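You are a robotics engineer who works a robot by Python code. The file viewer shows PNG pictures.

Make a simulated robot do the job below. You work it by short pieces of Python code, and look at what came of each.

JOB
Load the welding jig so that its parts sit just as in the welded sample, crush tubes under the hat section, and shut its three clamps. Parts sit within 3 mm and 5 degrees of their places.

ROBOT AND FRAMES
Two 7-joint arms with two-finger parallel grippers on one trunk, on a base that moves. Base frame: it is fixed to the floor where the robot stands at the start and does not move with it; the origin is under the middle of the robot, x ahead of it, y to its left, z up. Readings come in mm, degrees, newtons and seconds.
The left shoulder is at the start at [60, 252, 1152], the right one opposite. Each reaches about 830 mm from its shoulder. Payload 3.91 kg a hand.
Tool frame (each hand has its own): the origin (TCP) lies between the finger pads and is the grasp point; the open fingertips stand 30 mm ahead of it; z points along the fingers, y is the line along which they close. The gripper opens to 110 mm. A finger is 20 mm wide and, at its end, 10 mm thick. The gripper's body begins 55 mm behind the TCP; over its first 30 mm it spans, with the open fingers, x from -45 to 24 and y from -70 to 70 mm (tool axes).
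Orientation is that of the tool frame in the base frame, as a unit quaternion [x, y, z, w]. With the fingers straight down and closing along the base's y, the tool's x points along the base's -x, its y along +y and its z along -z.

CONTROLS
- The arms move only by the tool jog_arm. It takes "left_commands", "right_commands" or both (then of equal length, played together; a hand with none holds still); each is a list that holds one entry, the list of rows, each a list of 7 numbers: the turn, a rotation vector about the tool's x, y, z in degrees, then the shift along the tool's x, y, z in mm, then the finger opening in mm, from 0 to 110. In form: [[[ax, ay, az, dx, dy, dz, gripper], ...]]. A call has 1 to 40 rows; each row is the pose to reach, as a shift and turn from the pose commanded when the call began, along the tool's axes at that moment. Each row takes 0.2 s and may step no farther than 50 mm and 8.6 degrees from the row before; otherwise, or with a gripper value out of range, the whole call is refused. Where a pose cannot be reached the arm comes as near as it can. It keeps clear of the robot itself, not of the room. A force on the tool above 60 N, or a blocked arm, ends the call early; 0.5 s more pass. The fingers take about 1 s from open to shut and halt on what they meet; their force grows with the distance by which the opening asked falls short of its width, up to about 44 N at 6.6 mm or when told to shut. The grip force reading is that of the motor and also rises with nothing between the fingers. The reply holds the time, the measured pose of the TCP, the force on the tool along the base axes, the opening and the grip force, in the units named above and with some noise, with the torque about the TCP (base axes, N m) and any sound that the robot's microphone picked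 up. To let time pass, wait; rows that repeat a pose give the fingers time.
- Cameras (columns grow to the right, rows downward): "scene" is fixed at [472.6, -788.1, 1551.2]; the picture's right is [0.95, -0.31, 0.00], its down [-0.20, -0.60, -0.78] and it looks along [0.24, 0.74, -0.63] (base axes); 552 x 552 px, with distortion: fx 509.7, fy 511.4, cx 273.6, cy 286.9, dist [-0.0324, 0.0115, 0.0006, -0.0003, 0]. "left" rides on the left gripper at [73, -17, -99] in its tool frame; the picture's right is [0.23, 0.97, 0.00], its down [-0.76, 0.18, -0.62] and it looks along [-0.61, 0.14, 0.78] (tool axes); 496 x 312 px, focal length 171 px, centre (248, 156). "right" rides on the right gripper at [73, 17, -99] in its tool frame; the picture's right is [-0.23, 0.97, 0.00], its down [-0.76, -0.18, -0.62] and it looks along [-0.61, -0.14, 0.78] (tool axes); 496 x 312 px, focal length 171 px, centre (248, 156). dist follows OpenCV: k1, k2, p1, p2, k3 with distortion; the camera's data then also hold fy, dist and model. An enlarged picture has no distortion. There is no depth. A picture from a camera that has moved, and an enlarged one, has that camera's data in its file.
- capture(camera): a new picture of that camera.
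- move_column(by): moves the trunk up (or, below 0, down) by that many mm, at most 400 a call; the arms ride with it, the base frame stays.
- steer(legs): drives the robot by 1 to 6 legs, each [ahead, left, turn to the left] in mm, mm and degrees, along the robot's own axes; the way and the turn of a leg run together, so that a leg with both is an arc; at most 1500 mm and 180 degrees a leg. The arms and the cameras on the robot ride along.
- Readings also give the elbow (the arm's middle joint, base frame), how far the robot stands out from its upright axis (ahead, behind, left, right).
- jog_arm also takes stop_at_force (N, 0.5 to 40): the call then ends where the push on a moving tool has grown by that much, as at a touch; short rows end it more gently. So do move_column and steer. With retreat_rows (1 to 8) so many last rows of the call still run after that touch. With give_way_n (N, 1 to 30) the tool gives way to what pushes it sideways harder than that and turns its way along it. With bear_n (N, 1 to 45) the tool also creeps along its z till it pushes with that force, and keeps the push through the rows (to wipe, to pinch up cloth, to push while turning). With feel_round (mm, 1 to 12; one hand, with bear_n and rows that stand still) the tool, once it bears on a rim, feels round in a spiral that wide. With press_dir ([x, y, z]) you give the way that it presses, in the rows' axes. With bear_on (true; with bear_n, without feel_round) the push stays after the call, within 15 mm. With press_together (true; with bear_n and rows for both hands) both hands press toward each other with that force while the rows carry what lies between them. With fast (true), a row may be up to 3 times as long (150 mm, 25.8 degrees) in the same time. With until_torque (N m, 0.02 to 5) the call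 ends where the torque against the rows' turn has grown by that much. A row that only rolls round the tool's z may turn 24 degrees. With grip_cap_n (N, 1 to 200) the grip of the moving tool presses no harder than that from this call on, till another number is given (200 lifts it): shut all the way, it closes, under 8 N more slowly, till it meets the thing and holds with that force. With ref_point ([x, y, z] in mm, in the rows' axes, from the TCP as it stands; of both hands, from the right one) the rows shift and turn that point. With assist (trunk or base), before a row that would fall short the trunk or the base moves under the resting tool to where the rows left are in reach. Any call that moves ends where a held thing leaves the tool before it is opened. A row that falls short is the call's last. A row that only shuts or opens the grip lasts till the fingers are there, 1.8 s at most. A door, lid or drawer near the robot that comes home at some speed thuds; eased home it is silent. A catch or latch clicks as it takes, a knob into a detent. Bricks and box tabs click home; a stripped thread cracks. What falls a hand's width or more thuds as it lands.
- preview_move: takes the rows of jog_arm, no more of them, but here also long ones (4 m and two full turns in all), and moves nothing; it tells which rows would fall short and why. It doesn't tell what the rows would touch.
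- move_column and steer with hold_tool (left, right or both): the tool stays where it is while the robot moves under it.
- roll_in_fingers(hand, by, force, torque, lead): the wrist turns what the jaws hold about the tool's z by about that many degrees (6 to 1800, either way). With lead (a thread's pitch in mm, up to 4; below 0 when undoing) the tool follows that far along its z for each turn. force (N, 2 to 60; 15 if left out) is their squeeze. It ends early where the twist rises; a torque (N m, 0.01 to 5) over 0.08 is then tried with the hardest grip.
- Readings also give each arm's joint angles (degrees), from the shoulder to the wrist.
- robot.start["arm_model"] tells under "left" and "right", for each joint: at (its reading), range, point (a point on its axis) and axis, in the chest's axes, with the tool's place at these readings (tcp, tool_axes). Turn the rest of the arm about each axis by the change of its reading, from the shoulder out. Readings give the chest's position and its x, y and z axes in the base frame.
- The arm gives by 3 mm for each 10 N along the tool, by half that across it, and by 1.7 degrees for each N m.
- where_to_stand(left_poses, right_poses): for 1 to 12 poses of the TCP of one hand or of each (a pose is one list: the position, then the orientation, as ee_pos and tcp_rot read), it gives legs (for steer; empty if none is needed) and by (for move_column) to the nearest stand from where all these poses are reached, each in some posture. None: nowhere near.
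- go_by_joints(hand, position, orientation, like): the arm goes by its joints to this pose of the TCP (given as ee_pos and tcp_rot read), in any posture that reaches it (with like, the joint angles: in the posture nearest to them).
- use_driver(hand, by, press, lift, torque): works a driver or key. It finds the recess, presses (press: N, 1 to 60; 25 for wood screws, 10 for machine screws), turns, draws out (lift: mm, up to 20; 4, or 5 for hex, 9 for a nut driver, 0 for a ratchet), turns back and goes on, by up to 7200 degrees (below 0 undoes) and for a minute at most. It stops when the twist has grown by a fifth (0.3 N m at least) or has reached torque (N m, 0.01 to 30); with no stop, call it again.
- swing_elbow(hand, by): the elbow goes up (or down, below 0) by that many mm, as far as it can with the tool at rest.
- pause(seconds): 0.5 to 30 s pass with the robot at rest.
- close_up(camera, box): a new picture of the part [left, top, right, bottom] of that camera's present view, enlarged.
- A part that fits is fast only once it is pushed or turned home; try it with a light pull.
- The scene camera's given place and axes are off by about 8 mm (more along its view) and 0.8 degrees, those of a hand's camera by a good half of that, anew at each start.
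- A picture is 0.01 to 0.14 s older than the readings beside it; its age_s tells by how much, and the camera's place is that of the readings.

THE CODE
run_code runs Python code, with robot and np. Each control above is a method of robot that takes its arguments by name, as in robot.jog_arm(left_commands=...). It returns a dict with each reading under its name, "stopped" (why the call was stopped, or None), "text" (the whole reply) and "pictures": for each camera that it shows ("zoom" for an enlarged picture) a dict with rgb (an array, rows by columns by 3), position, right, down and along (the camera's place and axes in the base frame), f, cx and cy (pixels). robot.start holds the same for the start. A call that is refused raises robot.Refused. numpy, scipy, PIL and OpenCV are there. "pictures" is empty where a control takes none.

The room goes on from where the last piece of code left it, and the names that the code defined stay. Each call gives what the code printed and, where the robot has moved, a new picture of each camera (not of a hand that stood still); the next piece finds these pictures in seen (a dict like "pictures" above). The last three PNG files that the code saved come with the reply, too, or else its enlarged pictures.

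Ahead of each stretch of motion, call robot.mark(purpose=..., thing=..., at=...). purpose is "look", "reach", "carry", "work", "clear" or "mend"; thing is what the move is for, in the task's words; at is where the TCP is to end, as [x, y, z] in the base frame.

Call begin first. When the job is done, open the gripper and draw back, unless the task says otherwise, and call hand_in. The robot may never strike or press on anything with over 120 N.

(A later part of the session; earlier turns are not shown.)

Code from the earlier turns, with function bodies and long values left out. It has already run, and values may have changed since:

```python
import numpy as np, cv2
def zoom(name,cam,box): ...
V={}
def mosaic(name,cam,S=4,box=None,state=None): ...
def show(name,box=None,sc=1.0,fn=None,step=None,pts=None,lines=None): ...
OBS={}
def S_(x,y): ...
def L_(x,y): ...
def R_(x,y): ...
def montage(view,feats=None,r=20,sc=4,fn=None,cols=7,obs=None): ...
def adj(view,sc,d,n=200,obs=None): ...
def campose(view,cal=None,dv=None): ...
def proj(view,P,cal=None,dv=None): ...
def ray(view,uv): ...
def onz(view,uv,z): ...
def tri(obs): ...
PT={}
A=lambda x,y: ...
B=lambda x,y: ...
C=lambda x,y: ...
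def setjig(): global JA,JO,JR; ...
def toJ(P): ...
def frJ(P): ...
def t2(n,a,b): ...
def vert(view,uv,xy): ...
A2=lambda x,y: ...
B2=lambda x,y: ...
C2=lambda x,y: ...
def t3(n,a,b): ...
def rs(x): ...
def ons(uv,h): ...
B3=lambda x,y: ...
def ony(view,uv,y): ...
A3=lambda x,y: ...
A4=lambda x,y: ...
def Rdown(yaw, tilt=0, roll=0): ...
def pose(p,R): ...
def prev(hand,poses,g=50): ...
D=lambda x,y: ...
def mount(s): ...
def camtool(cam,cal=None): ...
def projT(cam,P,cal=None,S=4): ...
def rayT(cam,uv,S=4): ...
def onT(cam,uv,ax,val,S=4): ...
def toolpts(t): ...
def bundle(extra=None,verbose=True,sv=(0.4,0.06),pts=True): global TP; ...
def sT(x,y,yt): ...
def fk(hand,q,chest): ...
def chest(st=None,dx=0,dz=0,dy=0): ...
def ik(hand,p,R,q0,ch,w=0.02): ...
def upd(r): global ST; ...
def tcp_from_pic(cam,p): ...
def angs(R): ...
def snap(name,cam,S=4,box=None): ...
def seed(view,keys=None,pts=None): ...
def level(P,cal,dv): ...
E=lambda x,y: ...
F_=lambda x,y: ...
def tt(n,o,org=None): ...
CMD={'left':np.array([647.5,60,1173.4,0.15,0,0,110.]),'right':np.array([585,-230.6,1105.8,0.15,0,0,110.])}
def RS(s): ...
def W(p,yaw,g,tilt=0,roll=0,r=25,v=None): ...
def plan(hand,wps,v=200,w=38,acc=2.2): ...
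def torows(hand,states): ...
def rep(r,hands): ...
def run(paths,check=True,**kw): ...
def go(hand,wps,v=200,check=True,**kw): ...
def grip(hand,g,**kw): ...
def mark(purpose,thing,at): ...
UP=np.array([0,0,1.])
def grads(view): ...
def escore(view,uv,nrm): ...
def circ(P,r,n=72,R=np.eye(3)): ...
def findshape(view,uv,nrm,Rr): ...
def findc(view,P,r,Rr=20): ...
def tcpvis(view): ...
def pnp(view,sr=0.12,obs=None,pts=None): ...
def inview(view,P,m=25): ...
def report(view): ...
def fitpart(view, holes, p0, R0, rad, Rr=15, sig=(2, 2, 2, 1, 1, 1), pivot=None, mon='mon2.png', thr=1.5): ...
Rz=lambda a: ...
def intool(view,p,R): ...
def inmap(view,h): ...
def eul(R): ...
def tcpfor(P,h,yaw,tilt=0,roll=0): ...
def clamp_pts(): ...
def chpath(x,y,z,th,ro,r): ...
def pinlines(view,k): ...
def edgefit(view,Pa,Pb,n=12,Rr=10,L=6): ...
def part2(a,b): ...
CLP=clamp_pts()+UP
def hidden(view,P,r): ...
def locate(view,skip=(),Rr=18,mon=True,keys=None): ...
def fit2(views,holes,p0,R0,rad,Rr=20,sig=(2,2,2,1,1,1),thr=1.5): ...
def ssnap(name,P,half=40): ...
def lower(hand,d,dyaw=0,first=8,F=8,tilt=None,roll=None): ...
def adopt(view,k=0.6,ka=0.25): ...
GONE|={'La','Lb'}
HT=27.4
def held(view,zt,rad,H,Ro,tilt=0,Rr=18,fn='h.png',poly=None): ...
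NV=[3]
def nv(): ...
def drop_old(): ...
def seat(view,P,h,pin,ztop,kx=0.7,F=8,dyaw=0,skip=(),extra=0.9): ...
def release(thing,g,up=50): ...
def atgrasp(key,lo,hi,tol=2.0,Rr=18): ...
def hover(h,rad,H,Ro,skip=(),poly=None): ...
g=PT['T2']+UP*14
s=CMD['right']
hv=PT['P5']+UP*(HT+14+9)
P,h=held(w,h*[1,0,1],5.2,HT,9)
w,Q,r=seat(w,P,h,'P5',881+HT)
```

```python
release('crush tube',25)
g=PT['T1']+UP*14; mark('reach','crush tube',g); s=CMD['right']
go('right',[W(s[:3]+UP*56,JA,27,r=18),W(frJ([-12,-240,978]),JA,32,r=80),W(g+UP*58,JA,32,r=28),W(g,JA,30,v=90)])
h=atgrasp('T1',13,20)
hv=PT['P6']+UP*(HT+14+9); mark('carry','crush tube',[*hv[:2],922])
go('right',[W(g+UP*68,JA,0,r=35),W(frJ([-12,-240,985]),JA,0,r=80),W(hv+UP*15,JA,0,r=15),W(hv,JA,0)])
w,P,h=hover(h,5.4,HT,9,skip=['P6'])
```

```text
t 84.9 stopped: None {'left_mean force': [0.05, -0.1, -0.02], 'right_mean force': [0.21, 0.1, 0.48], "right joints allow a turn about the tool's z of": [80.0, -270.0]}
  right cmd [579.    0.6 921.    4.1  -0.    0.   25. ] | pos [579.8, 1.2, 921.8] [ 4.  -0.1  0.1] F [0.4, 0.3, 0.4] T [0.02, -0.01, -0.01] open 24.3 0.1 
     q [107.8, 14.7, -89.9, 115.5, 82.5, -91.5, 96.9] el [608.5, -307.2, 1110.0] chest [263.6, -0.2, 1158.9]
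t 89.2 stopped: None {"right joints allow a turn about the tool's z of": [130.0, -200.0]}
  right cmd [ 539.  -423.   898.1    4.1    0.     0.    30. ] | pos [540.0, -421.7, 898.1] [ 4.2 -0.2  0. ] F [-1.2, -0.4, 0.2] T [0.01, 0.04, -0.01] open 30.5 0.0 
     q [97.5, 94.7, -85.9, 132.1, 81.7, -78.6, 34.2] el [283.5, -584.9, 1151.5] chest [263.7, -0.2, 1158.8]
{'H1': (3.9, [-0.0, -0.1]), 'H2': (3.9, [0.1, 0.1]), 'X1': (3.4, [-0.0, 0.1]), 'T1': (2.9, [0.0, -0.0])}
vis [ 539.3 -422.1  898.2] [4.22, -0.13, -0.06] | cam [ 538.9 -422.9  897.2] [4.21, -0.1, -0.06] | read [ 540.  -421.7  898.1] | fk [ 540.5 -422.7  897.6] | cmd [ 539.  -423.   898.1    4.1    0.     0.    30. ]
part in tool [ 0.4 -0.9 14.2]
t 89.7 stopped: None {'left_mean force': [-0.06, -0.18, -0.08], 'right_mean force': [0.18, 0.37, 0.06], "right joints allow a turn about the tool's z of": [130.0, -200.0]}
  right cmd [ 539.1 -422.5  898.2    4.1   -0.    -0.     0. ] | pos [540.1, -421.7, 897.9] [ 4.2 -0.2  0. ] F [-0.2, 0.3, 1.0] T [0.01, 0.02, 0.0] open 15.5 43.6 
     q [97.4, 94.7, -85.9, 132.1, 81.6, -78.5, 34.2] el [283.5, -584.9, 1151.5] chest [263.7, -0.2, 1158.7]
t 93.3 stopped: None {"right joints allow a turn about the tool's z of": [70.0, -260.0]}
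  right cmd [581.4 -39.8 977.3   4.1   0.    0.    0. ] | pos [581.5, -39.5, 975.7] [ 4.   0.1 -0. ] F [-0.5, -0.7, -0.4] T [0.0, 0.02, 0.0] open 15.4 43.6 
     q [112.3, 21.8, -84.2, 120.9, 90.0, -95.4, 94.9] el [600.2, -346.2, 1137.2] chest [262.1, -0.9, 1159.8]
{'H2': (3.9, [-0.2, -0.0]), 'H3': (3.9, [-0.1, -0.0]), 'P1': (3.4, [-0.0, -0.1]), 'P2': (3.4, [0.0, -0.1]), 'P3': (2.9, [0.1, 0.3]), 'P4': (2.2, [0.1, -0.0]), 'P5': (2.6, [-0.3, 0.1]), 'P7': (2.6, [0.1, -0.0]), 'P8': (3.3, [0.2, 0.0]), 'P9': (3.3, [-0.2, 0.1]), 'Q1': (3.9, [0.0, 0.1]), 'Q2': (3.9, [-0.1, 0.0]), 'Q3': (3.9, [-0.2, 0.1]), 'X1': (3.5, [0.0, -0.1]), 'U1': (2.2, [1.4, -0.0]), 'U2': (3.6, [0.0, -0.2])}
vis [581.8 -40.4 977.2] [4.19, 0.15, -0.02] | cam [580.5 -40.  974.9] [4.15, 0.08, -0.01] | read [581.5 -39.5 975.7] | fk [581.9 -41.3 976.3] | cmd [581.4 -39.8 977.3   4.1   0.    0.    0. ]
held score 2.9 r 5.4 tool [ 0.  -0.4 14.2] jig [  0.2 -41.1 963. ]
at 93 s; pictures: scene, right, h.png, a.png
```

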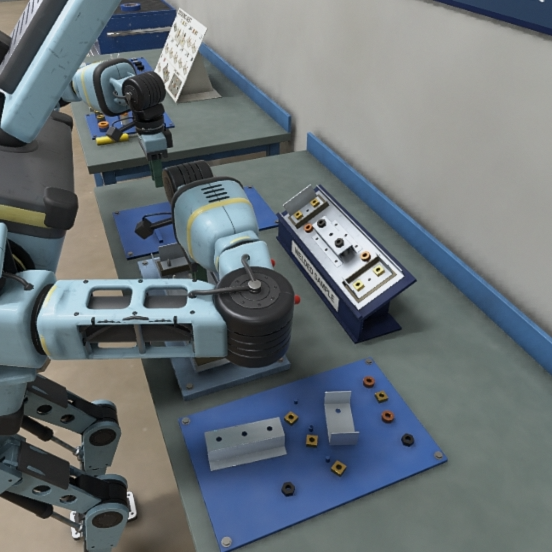

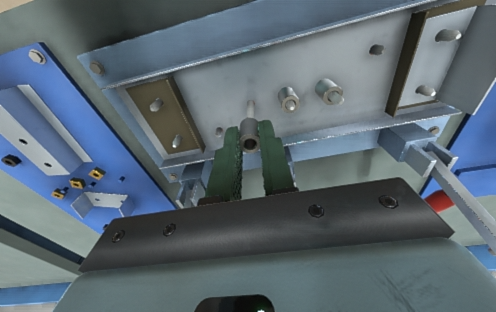

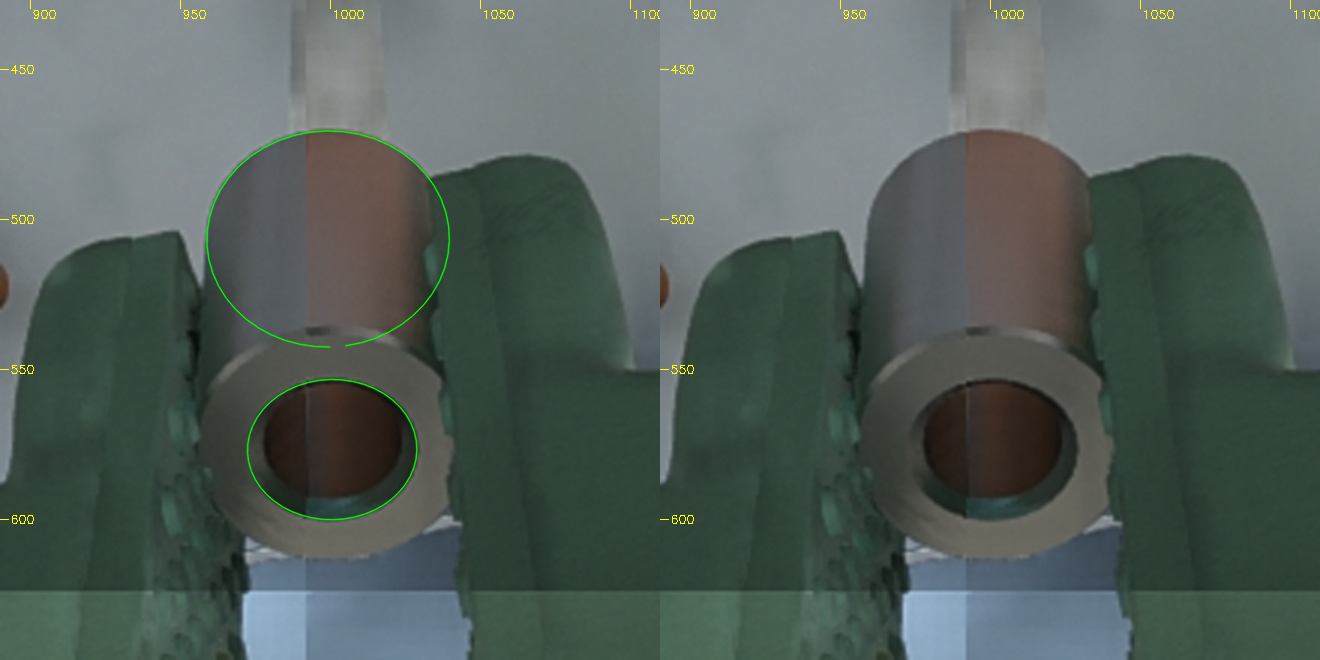

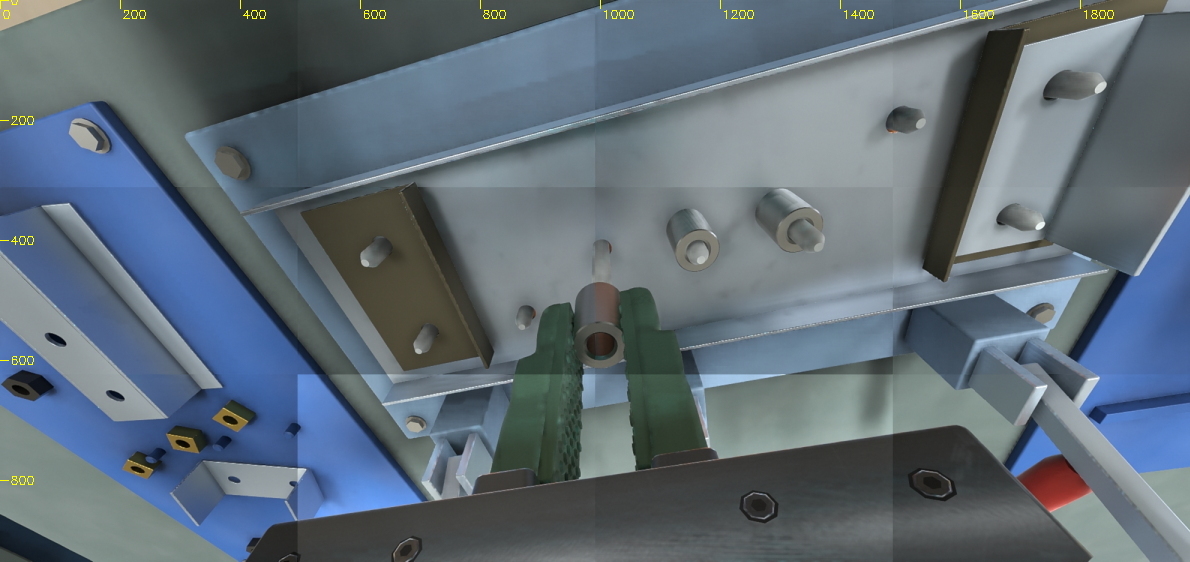

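```python
w,Q,r=seat(w,P,h,'P6',881+HT)
```

```text
t 96.4 stopped: None {"right joints allow a turn about the tool's z of": [80.0, -260.0]}
  right cmd [581.4 -39.4 921.7   4.1   0.   -0.    0. ] | pos [581.8, -39.9, 921.7] [ 4.1  0.1 -0. ] F [0.6, 0.1, -0.4] T [-0.04, -0.04, -0.04] open 15.4 43.6 
     q [106.8, 22.0, -89.0, 120.4, 82.2, -92.0, 94.2] el [598.2, -348.7, 1106.8] chest [262.2, -0.7, 1159.8]
{'P3': (3.4, [0.1, -0.0]), 'P4': (2.6, [0.1, -0.1]), 'P5': (2.5, [-0.2, 0.1]), 'P6': (1.9, [-0.1, 0.1]), 'P7': (2.8, [0.2, -0.0]), 'P8': (3.4, [0.2, 0.1]), 'P9': (3.3, [-0.3, -0.3]), 'Q1': (3.9, [0.2, 0.2]), 'Q2': (4.0, [-0.3, 0.1]), 'Q3': (3.9, [-0.1, 0.1]), 'U2': (3.6, [0.2, -0.4])}
vis [581.4 -39.7 922.5] [4.22, 0.11, -0.05] | cam [582.6 -40.6 922.2] [4.15, 0.08, -0.04] | read [581.8 -39.9 921.7] | fk [581.7 -40.5 921.2] | cmd [581.4 -39.4 921.7   4.1   0.   -0.    0. ]
part top now [ -0.  -40.3 908.3] want [ -0. -40.] 908.4
at 96 s; pictures: scene, right, a.png
```

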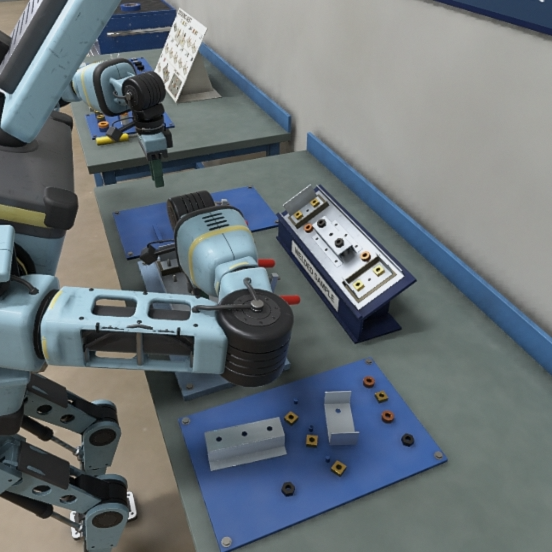

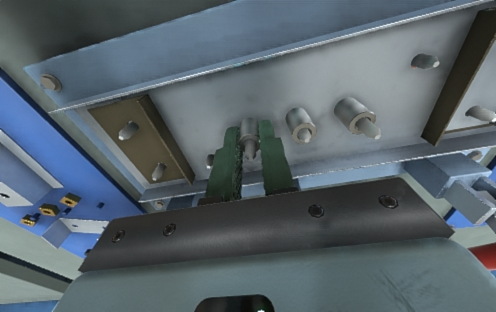

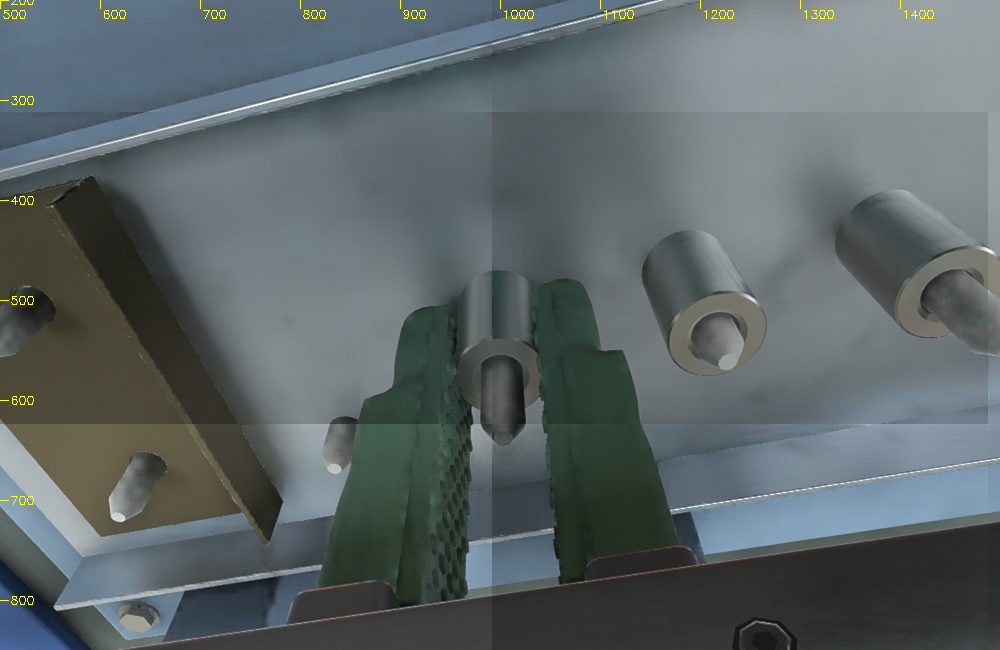

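```python
def edgepts(a,b,n=25): return [np.array(a,float)+(np.array(b,float)-a)*t for t in np.linspace(0,1,n)]
STAND=frJ(np.array(sum([edgepts(a,b,40) for a,b in[([250,-205,925],[250,205,925]),([250,-205,925],[385,-205,1000]),([250,205,925],[385,205,1000]),([250,-205,850],[250,-205,925]),([250,-205,860],[385,-205,860]),([360,-205,1005],[360,205,1005]),([262,-165,960],[262,165,960])]],[])))
TALL={'pins':np.array([PT['P%d'%i] for i in range(1,10)]),'Lwall':frJ(np.array(edgepts([-40,161,925],[40,161,925]))),
 'flange':frJ(np.array(edgepts([-54,-180,899],[-54,180,899],90)+edgepts([54,-180,899],[54,180,899],90))),'lips':frJ(np.array(edgepts([-46,112,897],[46,112,897])+edgepts([-46,-112,897],[46,-112,897]))),
 'Utray':np.array(edgepts([734,-300,889],[776,-312,889])+edgepts([753,-389,889],[711,-377,889])),
 'hattray':np.array(edgepts([523,-349,887],[642,-358,887])+edgepts([526,-313,887],[645,-322,887]))}
def gboxes(hand,g):
    s=1 if hand=='right' else -1; g=g/2; b=max(54,g+17.5)
    return {'f+':([0,g+5.3,16],[10,5.3,15.5]),'f-':([0,-g-5.3,16],[10,5.3,15.5]),'F+':([0,g+7,-27],[11,7,28]),'F-':([0,-g-7,-27],[11,7,28]),'body':([0,0,-81],[24,b,26]),'box':([-35,0,-81],[11,22,21]),'ring':([0,0,-123],[36,36,17]),'wrist':([0,0,-190],[55,55,50]),'cam':([78,s*18,-108],[22,22,20])}
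def clear(hand,path,g=None,extra=None):
    path=np.vstack([CMD[hand],path]); D_=np.vstack([path[:-1]+(path[1:]-path[:-1])*t for t in(.25,.5,.75,1)]); out={}
    for s in D_:
        Rm=RS(s).as_matrix(); B_=gboxes(hand,max(s[6],g or 0)); B_.update(extra or {})
        for n,Pn in dict(clamps=CLP,stand=STAND,**TALL).items():
            q=(Pn-s[:3])@Rm
            for k,(c,e) in B_.items():
                d=np.linalg.norm(np.maximum(np.abs(q-c)-e,0),axis=1).min()
                if d<out.get(n,(1e9,))[0]: out[n]=(round(float(d),1),k,np.round(toJ(s[:3])).tolist())
    print('clear',{k:v for k,v in out.items() if v[0]<30}); return out
def goc(hand,wps,g=None,extra=None,v=200,m=6,**kw):
    p=plan(hand,wps,v); c=clear(hand,p,g,extra); assert c['clamps'][0]>m and c['stand'][0]>10 and min(a[0] for a in c.values())>0.8
    return run({hand:p},**kw)
ZG=889.6
release('crush tube',25)
g=PT['G2'].copy(); g[2]=ZG; mark('reach','copper ring',g); s=CMD['right']
goc('right',[W(s[:3]+UP*54,JA,27,r=18),W(frJ([8,-250,972]),JA,30,r=60),W(g+UP*60,JA,30,r=28),W(g,JA,30,v=80)])
h=atgrasp('G2',15,22)
w=nv(); snap(w,'right',box=[124,78,372,234]); show(w,[700,300,1300,800],1.5,'a.png')
```

```text
t 96.9 stopped: None {'left_mean force': [0.05, 0.31, 0.19], 'right_mean force': [-0.02, -0.1, -0.4], "right joints allow a turn about the tool's z of": [80.0, -260.0]}
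  right cmd [581.4 -39.4 921.7   4.1   0.   -0.   25. ] | pos [581.9, -40.0, 921.6] [ 4.1  0.1 -0. ] F [-0.4, 0.2, -0.7] T [-0.01, 0.02, 0.02] open 24.4 0.0 
     q [106.8, 22.0, -89.0, 120.4, 82.2, -92.0, 94.1] el [596.3, -346.7, 1105.0] chest [262.1, -0.7, 1159.8]
clear {'clamps': (16.7, 'box', [5.0, -170.0, 973.0]), 'pins': (9.1, 'f+', [0.0, -48.0, 965.0])}
t 101.1 stopped: None {"right joints allow a turn about the tool's z of": [150.0, -190.0]}
  right cmd [ 822.3 -361.2  889.6    4.1    0.     0.    30. ] | pos [822.0, -362.0, 887.6] [ 4.1 -0.2  0. ] F [0.1, -0.7, 0.5] T [0.02, -0.03, 0.01] open 30.6 0.1 
     q [105.0, 45.1, -84.9, 70.6, 83.6, -85.2, 21.3] el [533.6, -467.5, 1106.1] chest [262.9, -0.3, 1159.8]
{'Q4': (3.5, [-0.6, -0.5]), 'X2': (3.2, [-0.3, -0.6]), 'G1': (3.2, [0.5, 0.4]), 'G2': (3.1, [0.7, 0.6]), 'U1': (3.8, [-0.2, 0.0])}
vis [ 822.5 -361.6  889.3] [4.28, -0.2, 0.08] | cam [ 822.7 -362.1  888.1] [4.34, -0.18, 0.17] | read [ 822.  -362.   887.6] | fk [ 823.9 -362.   889.2] | cmd [ 822.3 -361.2  889.6    4.1    0.     0.    30. ]
part in tool [ 0.2  0.4 22.7]
t 101.7 stopped: None {'left_mean force': [0.23, 0.22, 0.1], 'right_mean force': [0.32, 0.2, 0.29], "right joints allow a turn about the tool's z of": [150.0, -190.0]}
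  right cmd [ 822.4 -361.4  889.4    4.2   -0.     0.     0. ] | pos [822.0, -361.9, 887.5] [ 4.1 -0.2  0. ] F [0.1, -0.5, 0.5] T [0.0, 0.01, 0.03] open 17.5 43.4 
     q [105.0, 45.1, -84.9, 70.7, 83.6, -85.2, 21.3] el [532.5, -464.8, 1105.7] chest [262.9, -0.3, 1159.8]
at 102 s; pictures: scene, right, a.png
```

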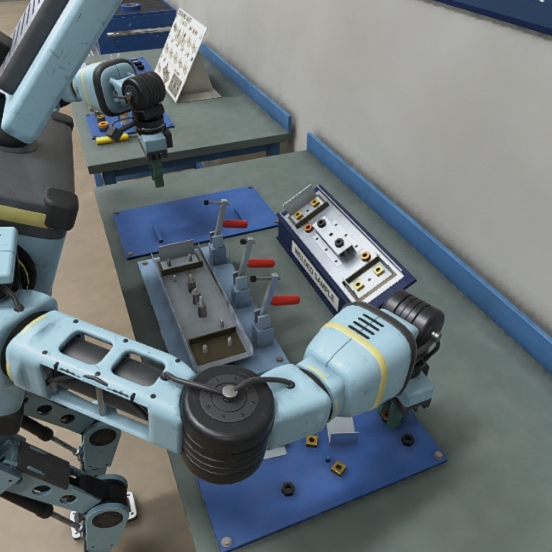

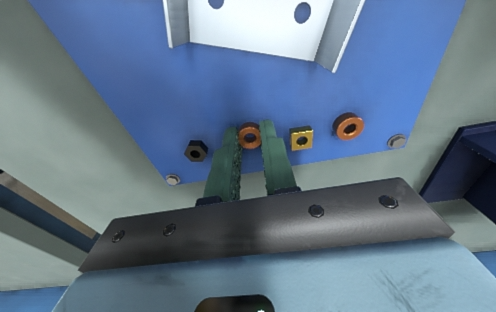

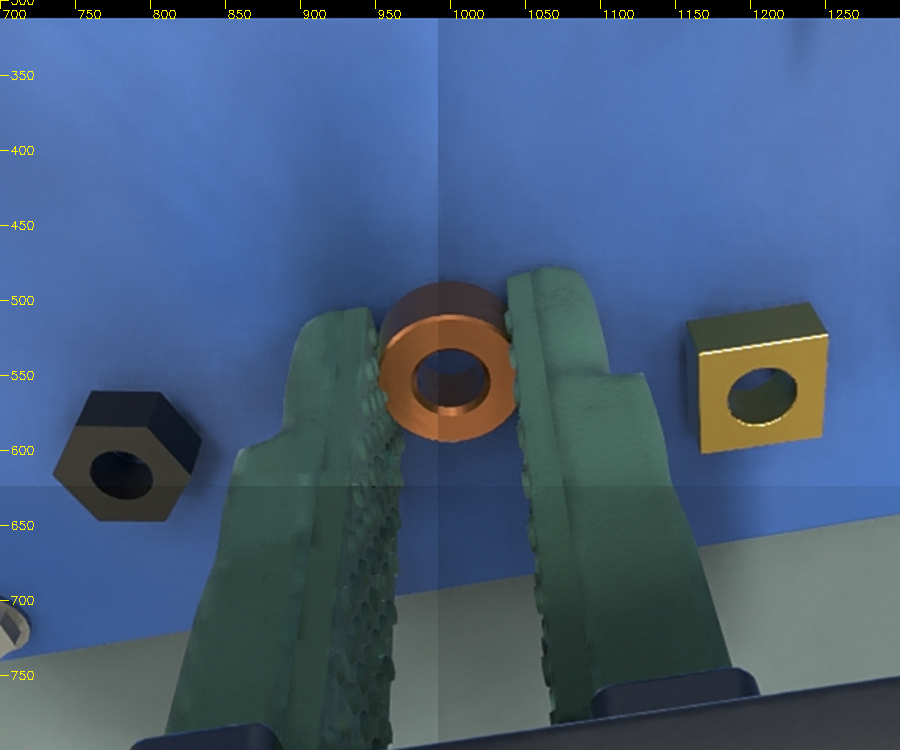

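```python
hv=PT['P3']+UP*(8+32.5); mark('carry','copper ring',[*hv[:2],913])
goc('right',[W(g+UP*62,JA,0,r=30),W(frJ([4,-255,975]),JA,0,r=60),W([*hv[:2],975],JA,0,r=20),W(hv,JA,0,v=100)],g=20)
w,P,h=hover(h,5.4,9.6,10,skip=['P3'])
```

```text
clear {'clamps': (25.1, 'box', [-3.0, -167.0, 975.0]), 'pins': (13.5, 'f-', [-25.0, 86.0, 936.0]), 'flange': (19.9, 'f+', [-25.0, 86.0, 936.0]), 'lips': (9.6, 'f+', [-25.0, 86.0, 936.0])}
t 106.3 stopped: None {"right joints allow a turn about the tool's z of": [70.0, -270.0]}
  right cmd [547.5  84.1 936.4   4.1   0.    0.    0. ] | pos [548.7, 84.7, 936.9] [4.2 0.1 0.1] F [-0.2, 0.3, 0.1] T [-0.03, -0.01, 0.02] open 17.5 43.7 
     q [109.8, -0.6, -89.8, 106.7, 84.8, -91.8, 103.1] el [614.6, -218.4, 1117.9] chest [263.1, 0.4, 1159.4]
{'P1': (2.8, [0.1, -0.0]), 'P2': (3.3, [0.1, -0.2]), 'P5': (2.7, [-0.2, 0.2]), 'P6': (2.5, [-0.6, 0.2]), 'P7': (3.4, [0.1, 0.4]), 'P8': (2.4, [0.2, -0.2]), 'P9': (1.9, [0.9, -0.5]), 'Q1': (4.0, [-0.2, 0.2]), 'Q2': (3.9, [-0.3, 0.2]), 'U2': (3.3, [0.1, -0.3])}
vis [548.   84.3 937. ] [4.24, 0.09, 0.0] | cam [548.5  83.7 936.5] [4.2, 0.08, 0.08] | read [548.7  84.7 936.9] | fk [549.3  84.7 935.7] | cmd [547.5  84.1 936.4   4.1   0.    0.    0. ]
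held score 3.1 r 5.18 tool [-0.7 -0.3 22.7] jig [-23.8  85.8 914.3]
at 106 s; pictures: scene, right, h.png, a.png
```

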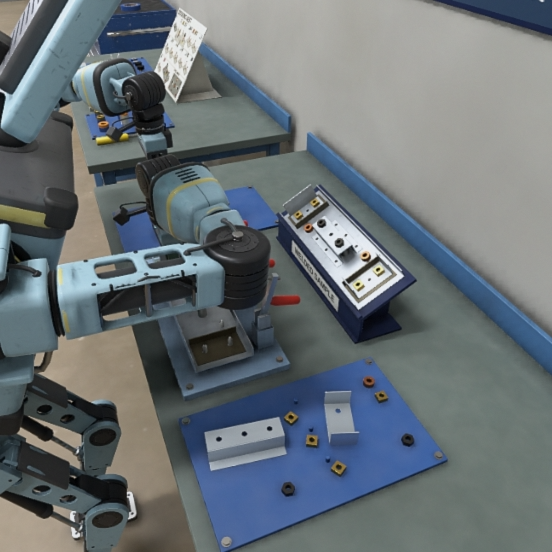

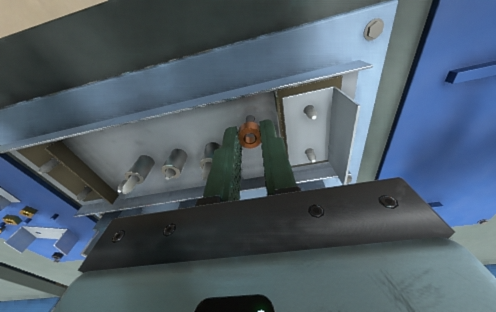

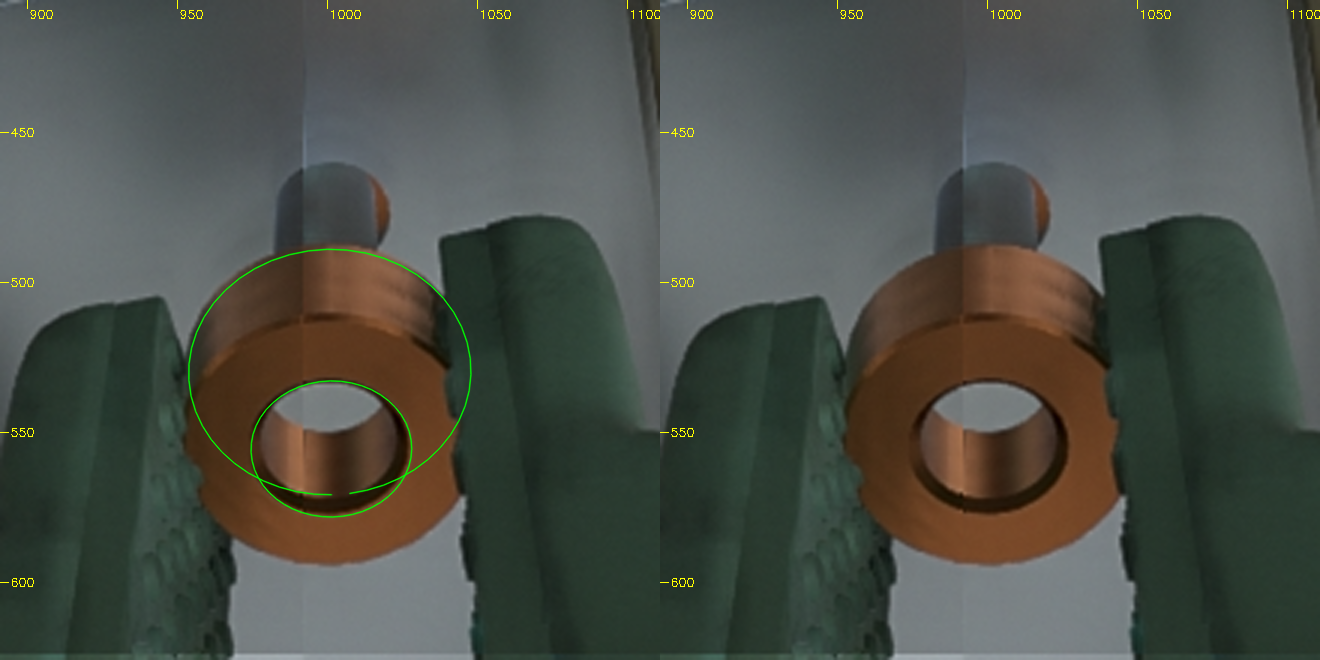

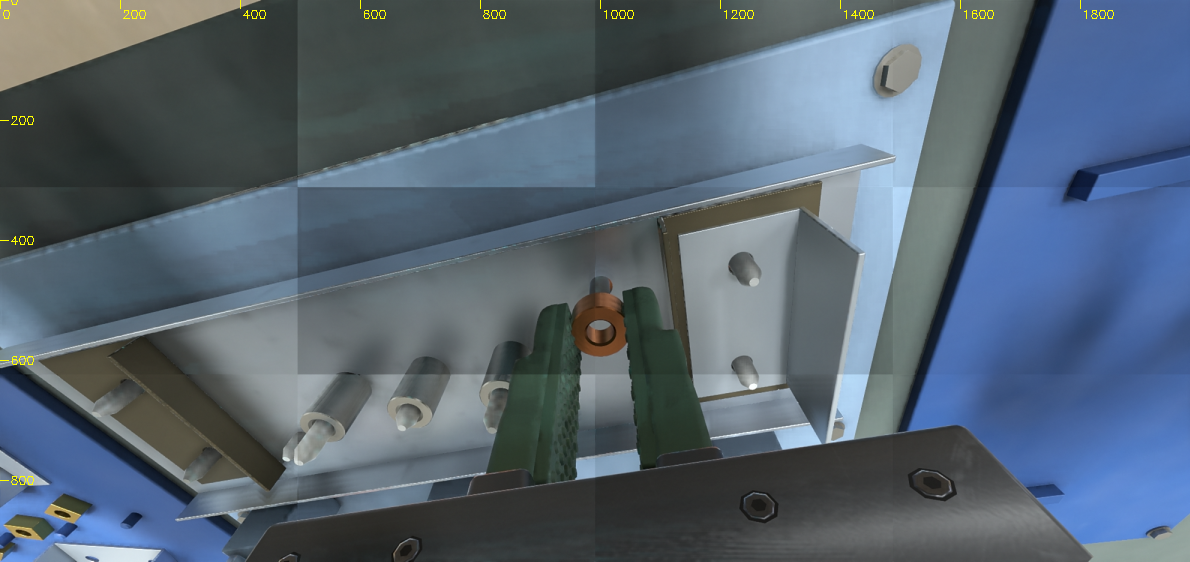

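```python
w,Q,r=seat(w,P,h,'P3',890.6,kx=0.65)
```

```text
t 108.2 stopped: None {"right joints allow a turn about the tool's z of": [70.0, -270.0]}
  right cmd [547.   84.2 912.1   4.1   0.    0.    0. ] | pos [548.2, 85.3, 912.3] [4.2 0.1 0.1] F [0.3, 0.0, 0.2] T [0.01, -0.03, 0.01] open 17.5 43.3 
     q [107.6, -0.6, -92.2, 106.3, 82.1, -90.2, 102.9] el [608.7, -223.6, 1104.6] chest [263.1, 0.3, 1159.4]
drop P4 [5.5, -8.3]
{'P1': (2.8, [-0.0, -0.3]), 'P2': (3.3, [-0.1, -0.4]), 'P3': (2.5, [0.3, 0.5]), 'P5': (2.7, [-0.4, -0.0]), 'P6': (3.0, [-0.7, -0.0]), 'P7': (2.3, [2.1, 0.9]), 'P8': (3.1, [0.2, -0.2]), 'P9': (2.9, [-0.0, -0.0]), 'Q1': (3.9, [-0.3, -0.3])}
vis [547.2  84.3 912.8] [4.29, 0.16, 0.03] | cam [547.   84.6 911.3] [4.23, 0.23, -0.01] | read [548.2  85.3 912.3] | fk [548.2  84.4 911.3] | cmd [547.   84.2 912.1   4.1   0.    0.    0. ]
part top now [-24.7  85.9 890.2] want [-25.  86.] 890.6
at 108 s; pictures: scene, right, a.png
```

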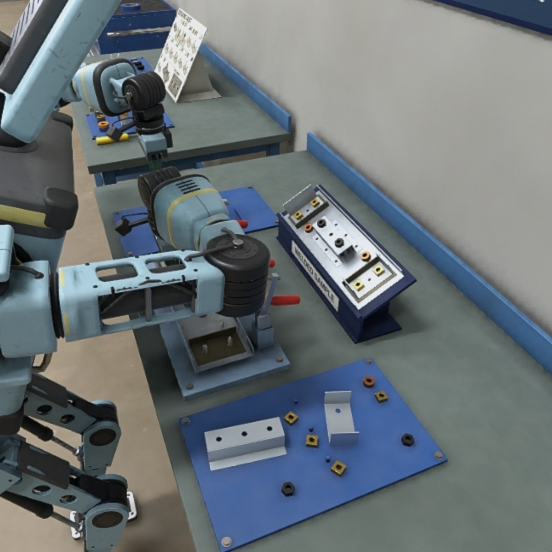

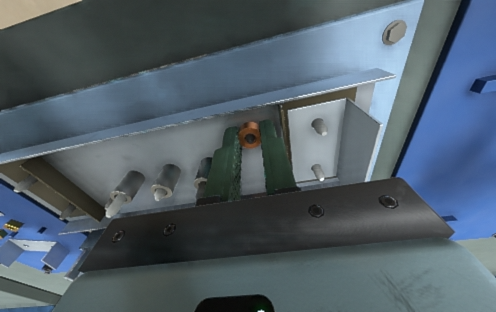

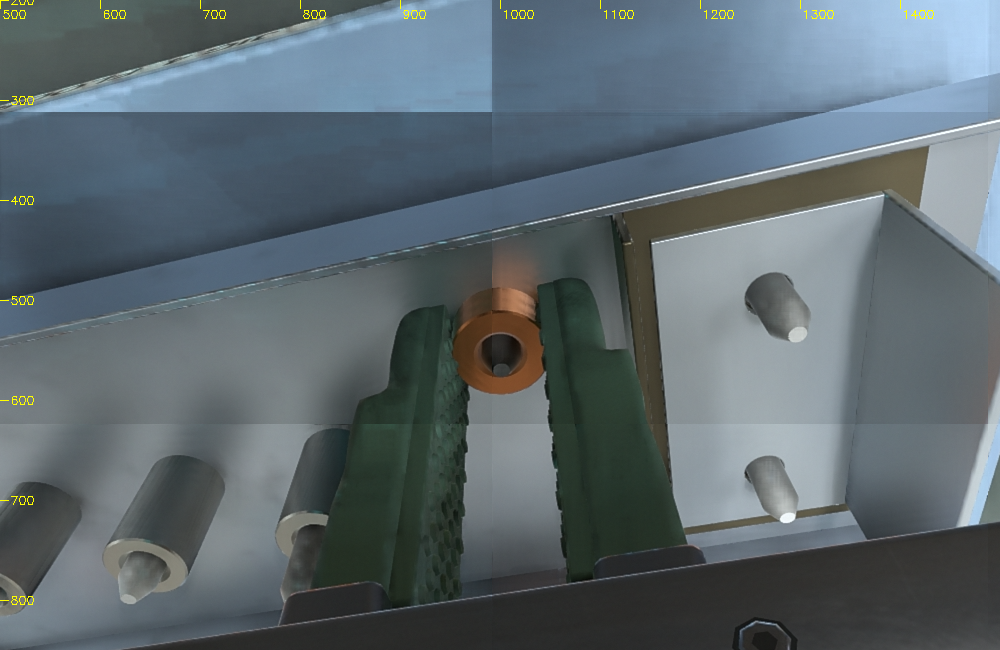

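```python
release('copper ring',25)
g=PT['G1'].copy(); g[2]=ZG; mark('reach','copper ring',g); s=CMD['right']
goc('right',[W(s[:3]+UP*64,JA,25,r=24),W(frJ([4,-250,974]),JA,27,r=60),W(g+UP*60,JA,27,r=28),W(g,JA,27,v=80)])
h=atgrasp('G1',15,22)
hv=PT['P7']+UP*(8+32.5); mark('carry','copper ring',[*hv[:2],913])
goc('right',[W(g+UP*60,JA,0,r=28),W(frJ([0,-248,955]),JA,0,r=55),W(frJ([4,-104,950]),JA,0,r=18),W(hv,JA,0,v=100)],g=20)
w,P,h=hover(h,5.3,9.6,10,skip=['P7'])
```

```text
t 108.8 stopped: None {'left_mean force': [-0.06, 0.14, -0.26], 'right_mean force': [-0.12, -0.25, -0.36], "right joints allow a turn about the tool's z of": [70.0, -270.0]}
  right cmd [547.   84.2 912.1   4.1   0.    0.   25. ] | pos [548.2, 85.3, 912.2] [4.2 0.1 0.1] F [-0.3, -0.4, 0.2] T [0.01, 0.0, 0.0] open 24.8 0.0 
     q [107.6, -0.6, -92.2, 106.3, 82.1, -90.2, 102.9] el [608.7, -223.6, 1104.6] chest [263.1, 0.3, 1159.4]
clear {'clamps': (24.9, 'box', [-3.0, -166.0, 975.0]), 'pins': (12.3, 'f-', [-25.0, 86.0, 914.0]), 'flange': (18.5, 'f+', [-25.0, 86.0, 914.0]), 'lips': (2.8, 'f+', [-25.0, 86.0, 921.0])}
t 113.7 stopped: None {"right joints allow a turn about the tool's z of": [140.0, -200.0]}
  right cmd [ 826.1 -284.1  889.6    4.1    0.     0.    27. ] | pos [825.2, -284.2, 890.0] [ 4.1  0.1 -0.2] F [0.3, -0.4, 0.1] T [0.05, -0.02, 0.01] open 27.6 0.0 
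     q [105.7, 38.3, -86.2, 72.8, 83.7, -85.6, 30.3] el [558.0, -433.7, 1105.2] chest [263.1, 0.3, 1159.2]
{'X2': (3.4, [-0.0, -0.4]), 'G1': (3.0, [0.2, 0.2]), 'U1': (3.6, [0.0, -0.2]), 'U2': (3.5, [-0.1, 0.3])}
vis [ 825.2 -284.3  890. ] [4.3, 0.11, -0.31] | cam [ 825.1 -285.1  889.5] [4.3, 0.09, -0.25] | read [ 825.2 -284.2  890. ] | fk [ 826.4 -283.8  888.5] | cmd [ 826.1 -284.1  889.6    4.1    0.     0.    27. ]
part in tool [-1.  -0.  23.4]
t 114.2 stopped: None {'left_mean force': [0.24, -0.06, 0.07], 'right_mean force': [0.28, 0.15, -0.16], "right joints allow a turn about the tool's z of": [140.0, -200.0]}
  right cmd [ 825.7 -284.2  889.8    4.2    0.    -0.1    0. ] | pos [827.3, -285.1, 889.1] [ 4.1  0.1 -0.2] F [-0.6, 0.4, 0.2] T [0.0, -0.02, -0.01] open 17.6 44.0 
     q [105.7, 38.2, -86.1, 72.5, 83.6, -85.6, 30.1] el [558.6, -433.7, 1104.3] chest [263.2, 0.3, 1159.2]
clear {'clamps': (12.2, 'box', [5.0, -115.0, 949.0]), 'pins': (13.2, 'f+', [22.0, -88.0, 938.0]), 'flange': (19.9, 'f+', [25.0, -86.0, 936.0]), 'lips': (9.6, 'f-', [25.0, -86.0, 936.0])}
t 117.6 stopped: None {"right joints allow a turn about the tool's z of": [90.0, -250.0]}
  right cmd [609.6 -83.8 936.4   4.1   0.    0.    0. ] | pos [610.3, -83.5, 936.1] [4.2 0.1 0.1] F [-0.4, 0.3, -0.8] T [0.0, -0.03, -0.03] open 17.6 44.3 
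     q [107.7, 29.5, -86.6, 120.2, 84.1, -93.2, 86.1] el [584.1, -388.4, 1110.1] chest [263.1, 0.3, 1159.6]
{'H3': (3.9, [-0.4, 0.1]), 'P4': (2.5, [-0.1, 0.1]), 'P5': (2.7, [0.1, -0.1]), 'P6': (2.5, [-0.0, 0.1]), 'P8': (3.2, [0.1, -0.2]), 'P9': (3.2, [-0.1, 0.0]), 'Q1': (4.0, [-0.1, 0.1]), 'Q2': (4.0, [-0.3, 0.1]), 'Q3': (4.0, [-0.0, 0.1]), 'U1': (2.3, [1.6, 0.2]), 'U2': (3.7, [0.2, -0.4])}
vis [609.9 -83.1 936.3] [4.3, 0.19, 0.28] | cam [609.8 -83.7 933.6] [4.26, 0.11, 0.13] | read [610.3 -83.5 936.1] | fk [611.  -82.4 935.2] | cmd [609.6 -83.8 936.4   4.1   0.    0.    0. ]
held score 3.1 r 5.19 tool [-0.6 -0.2 23.4] jig [ 25.8 -85.6 912.9]
at 118 s; pictures: scene, right, h.png, a.png
```

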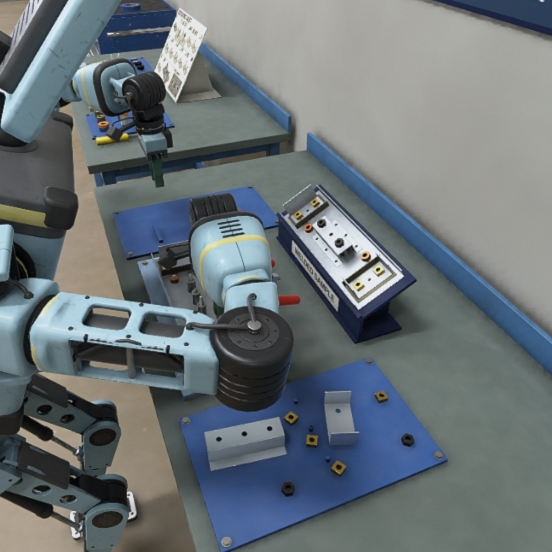

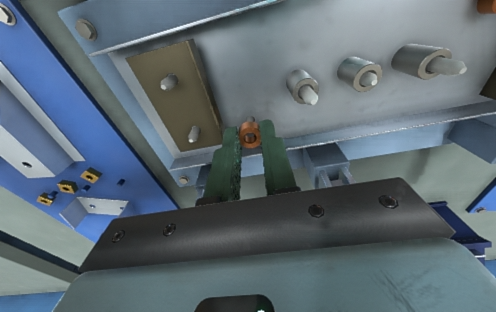

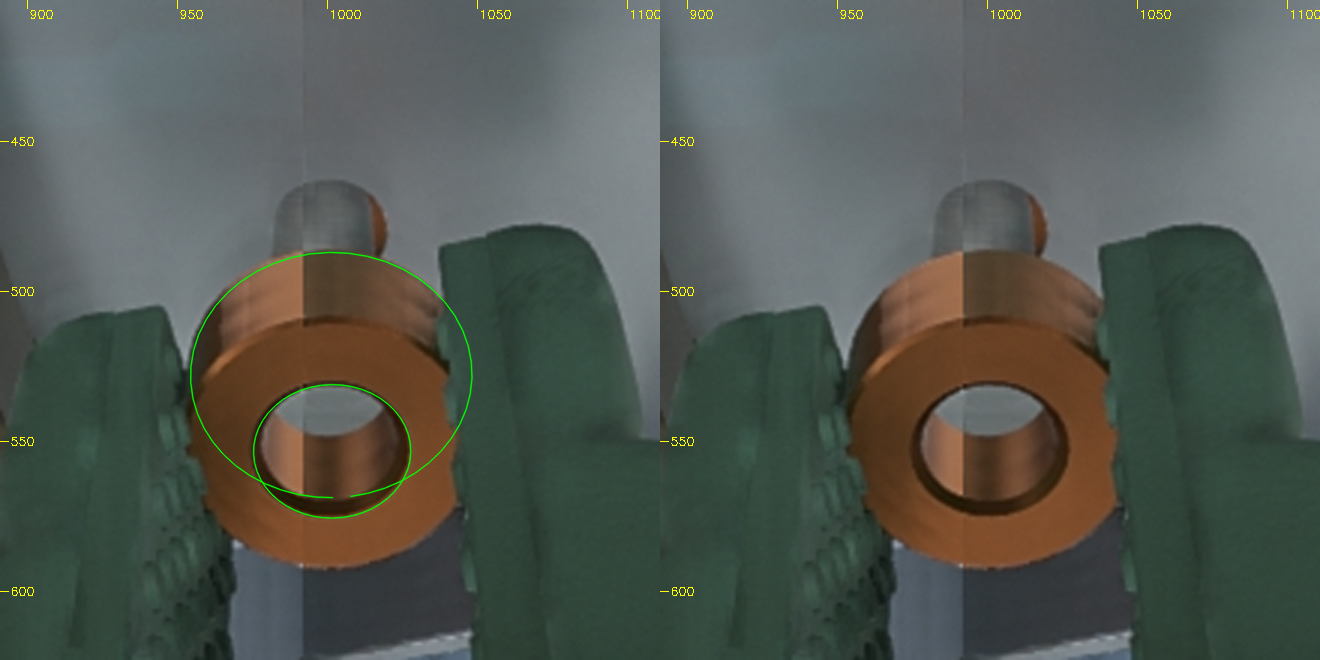

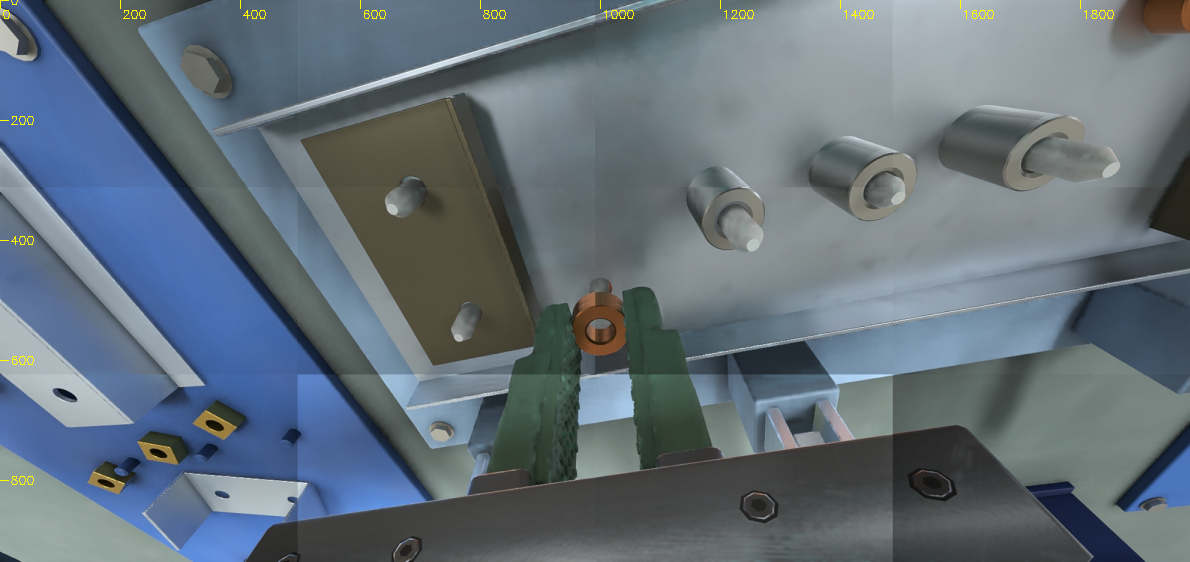

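```python
w,Q,r=seat(w,P,h,'P7',890.5,kx=0.65)
```

```text
t 119.4 stopped: None {"right joints allow a turn about the tool's z of": [90.0, -260.0]}
  right cmd [609.3 -83.7 913.    4.2   0.    0.1   0. ] | pos [610.1, -82.3, 913.5] [4.2 0.1 0.1] F [-0.6, -0.2, 3.7] T [0.04, 0.0, -0.01] open 17.6 43.7 
     q [105.4, 29.5, -88.3, 119.7, 81.0, -91.7, 85.8] el [578.3, -388.9, 1100.2] chest [262.9, 0.3, 1159.7]
{'P5': (2.8, [-0.1, -0.1]), 'P6': (2.2, [-0.1, 0.2]), 'P7': (2.3, [0.7, 0.2]), 'P8': (3.3, [-0.0, -0.3]), 'P9': (3.4, [-0.3, -0.2]), 'Q1': (3.9, [0.0, 0.2]), 'Q2': (4.0, [-0.1, 0.2]), 'Q3': (3.9, [-0.0, 0.2]), 'U2': (3.7, [0.2, -0.4])}
vis [609.6 -82.9 913.9] [4.28, 0.1, 0.24] | cam [608.6 -83.5 912.9] [4.25, 0.12, 0.2] | read [610.1 -82.3 913.5] | fk [610.6 -82.4 912.7] | cmd [609.3 -83.7 913.    4.2   0.    0.1   0. ]
part top now [ 25.6 -85.4 890.6] want [ 25. -86.] 890.5
at 119 s; pictures: scene, right, a.png
```

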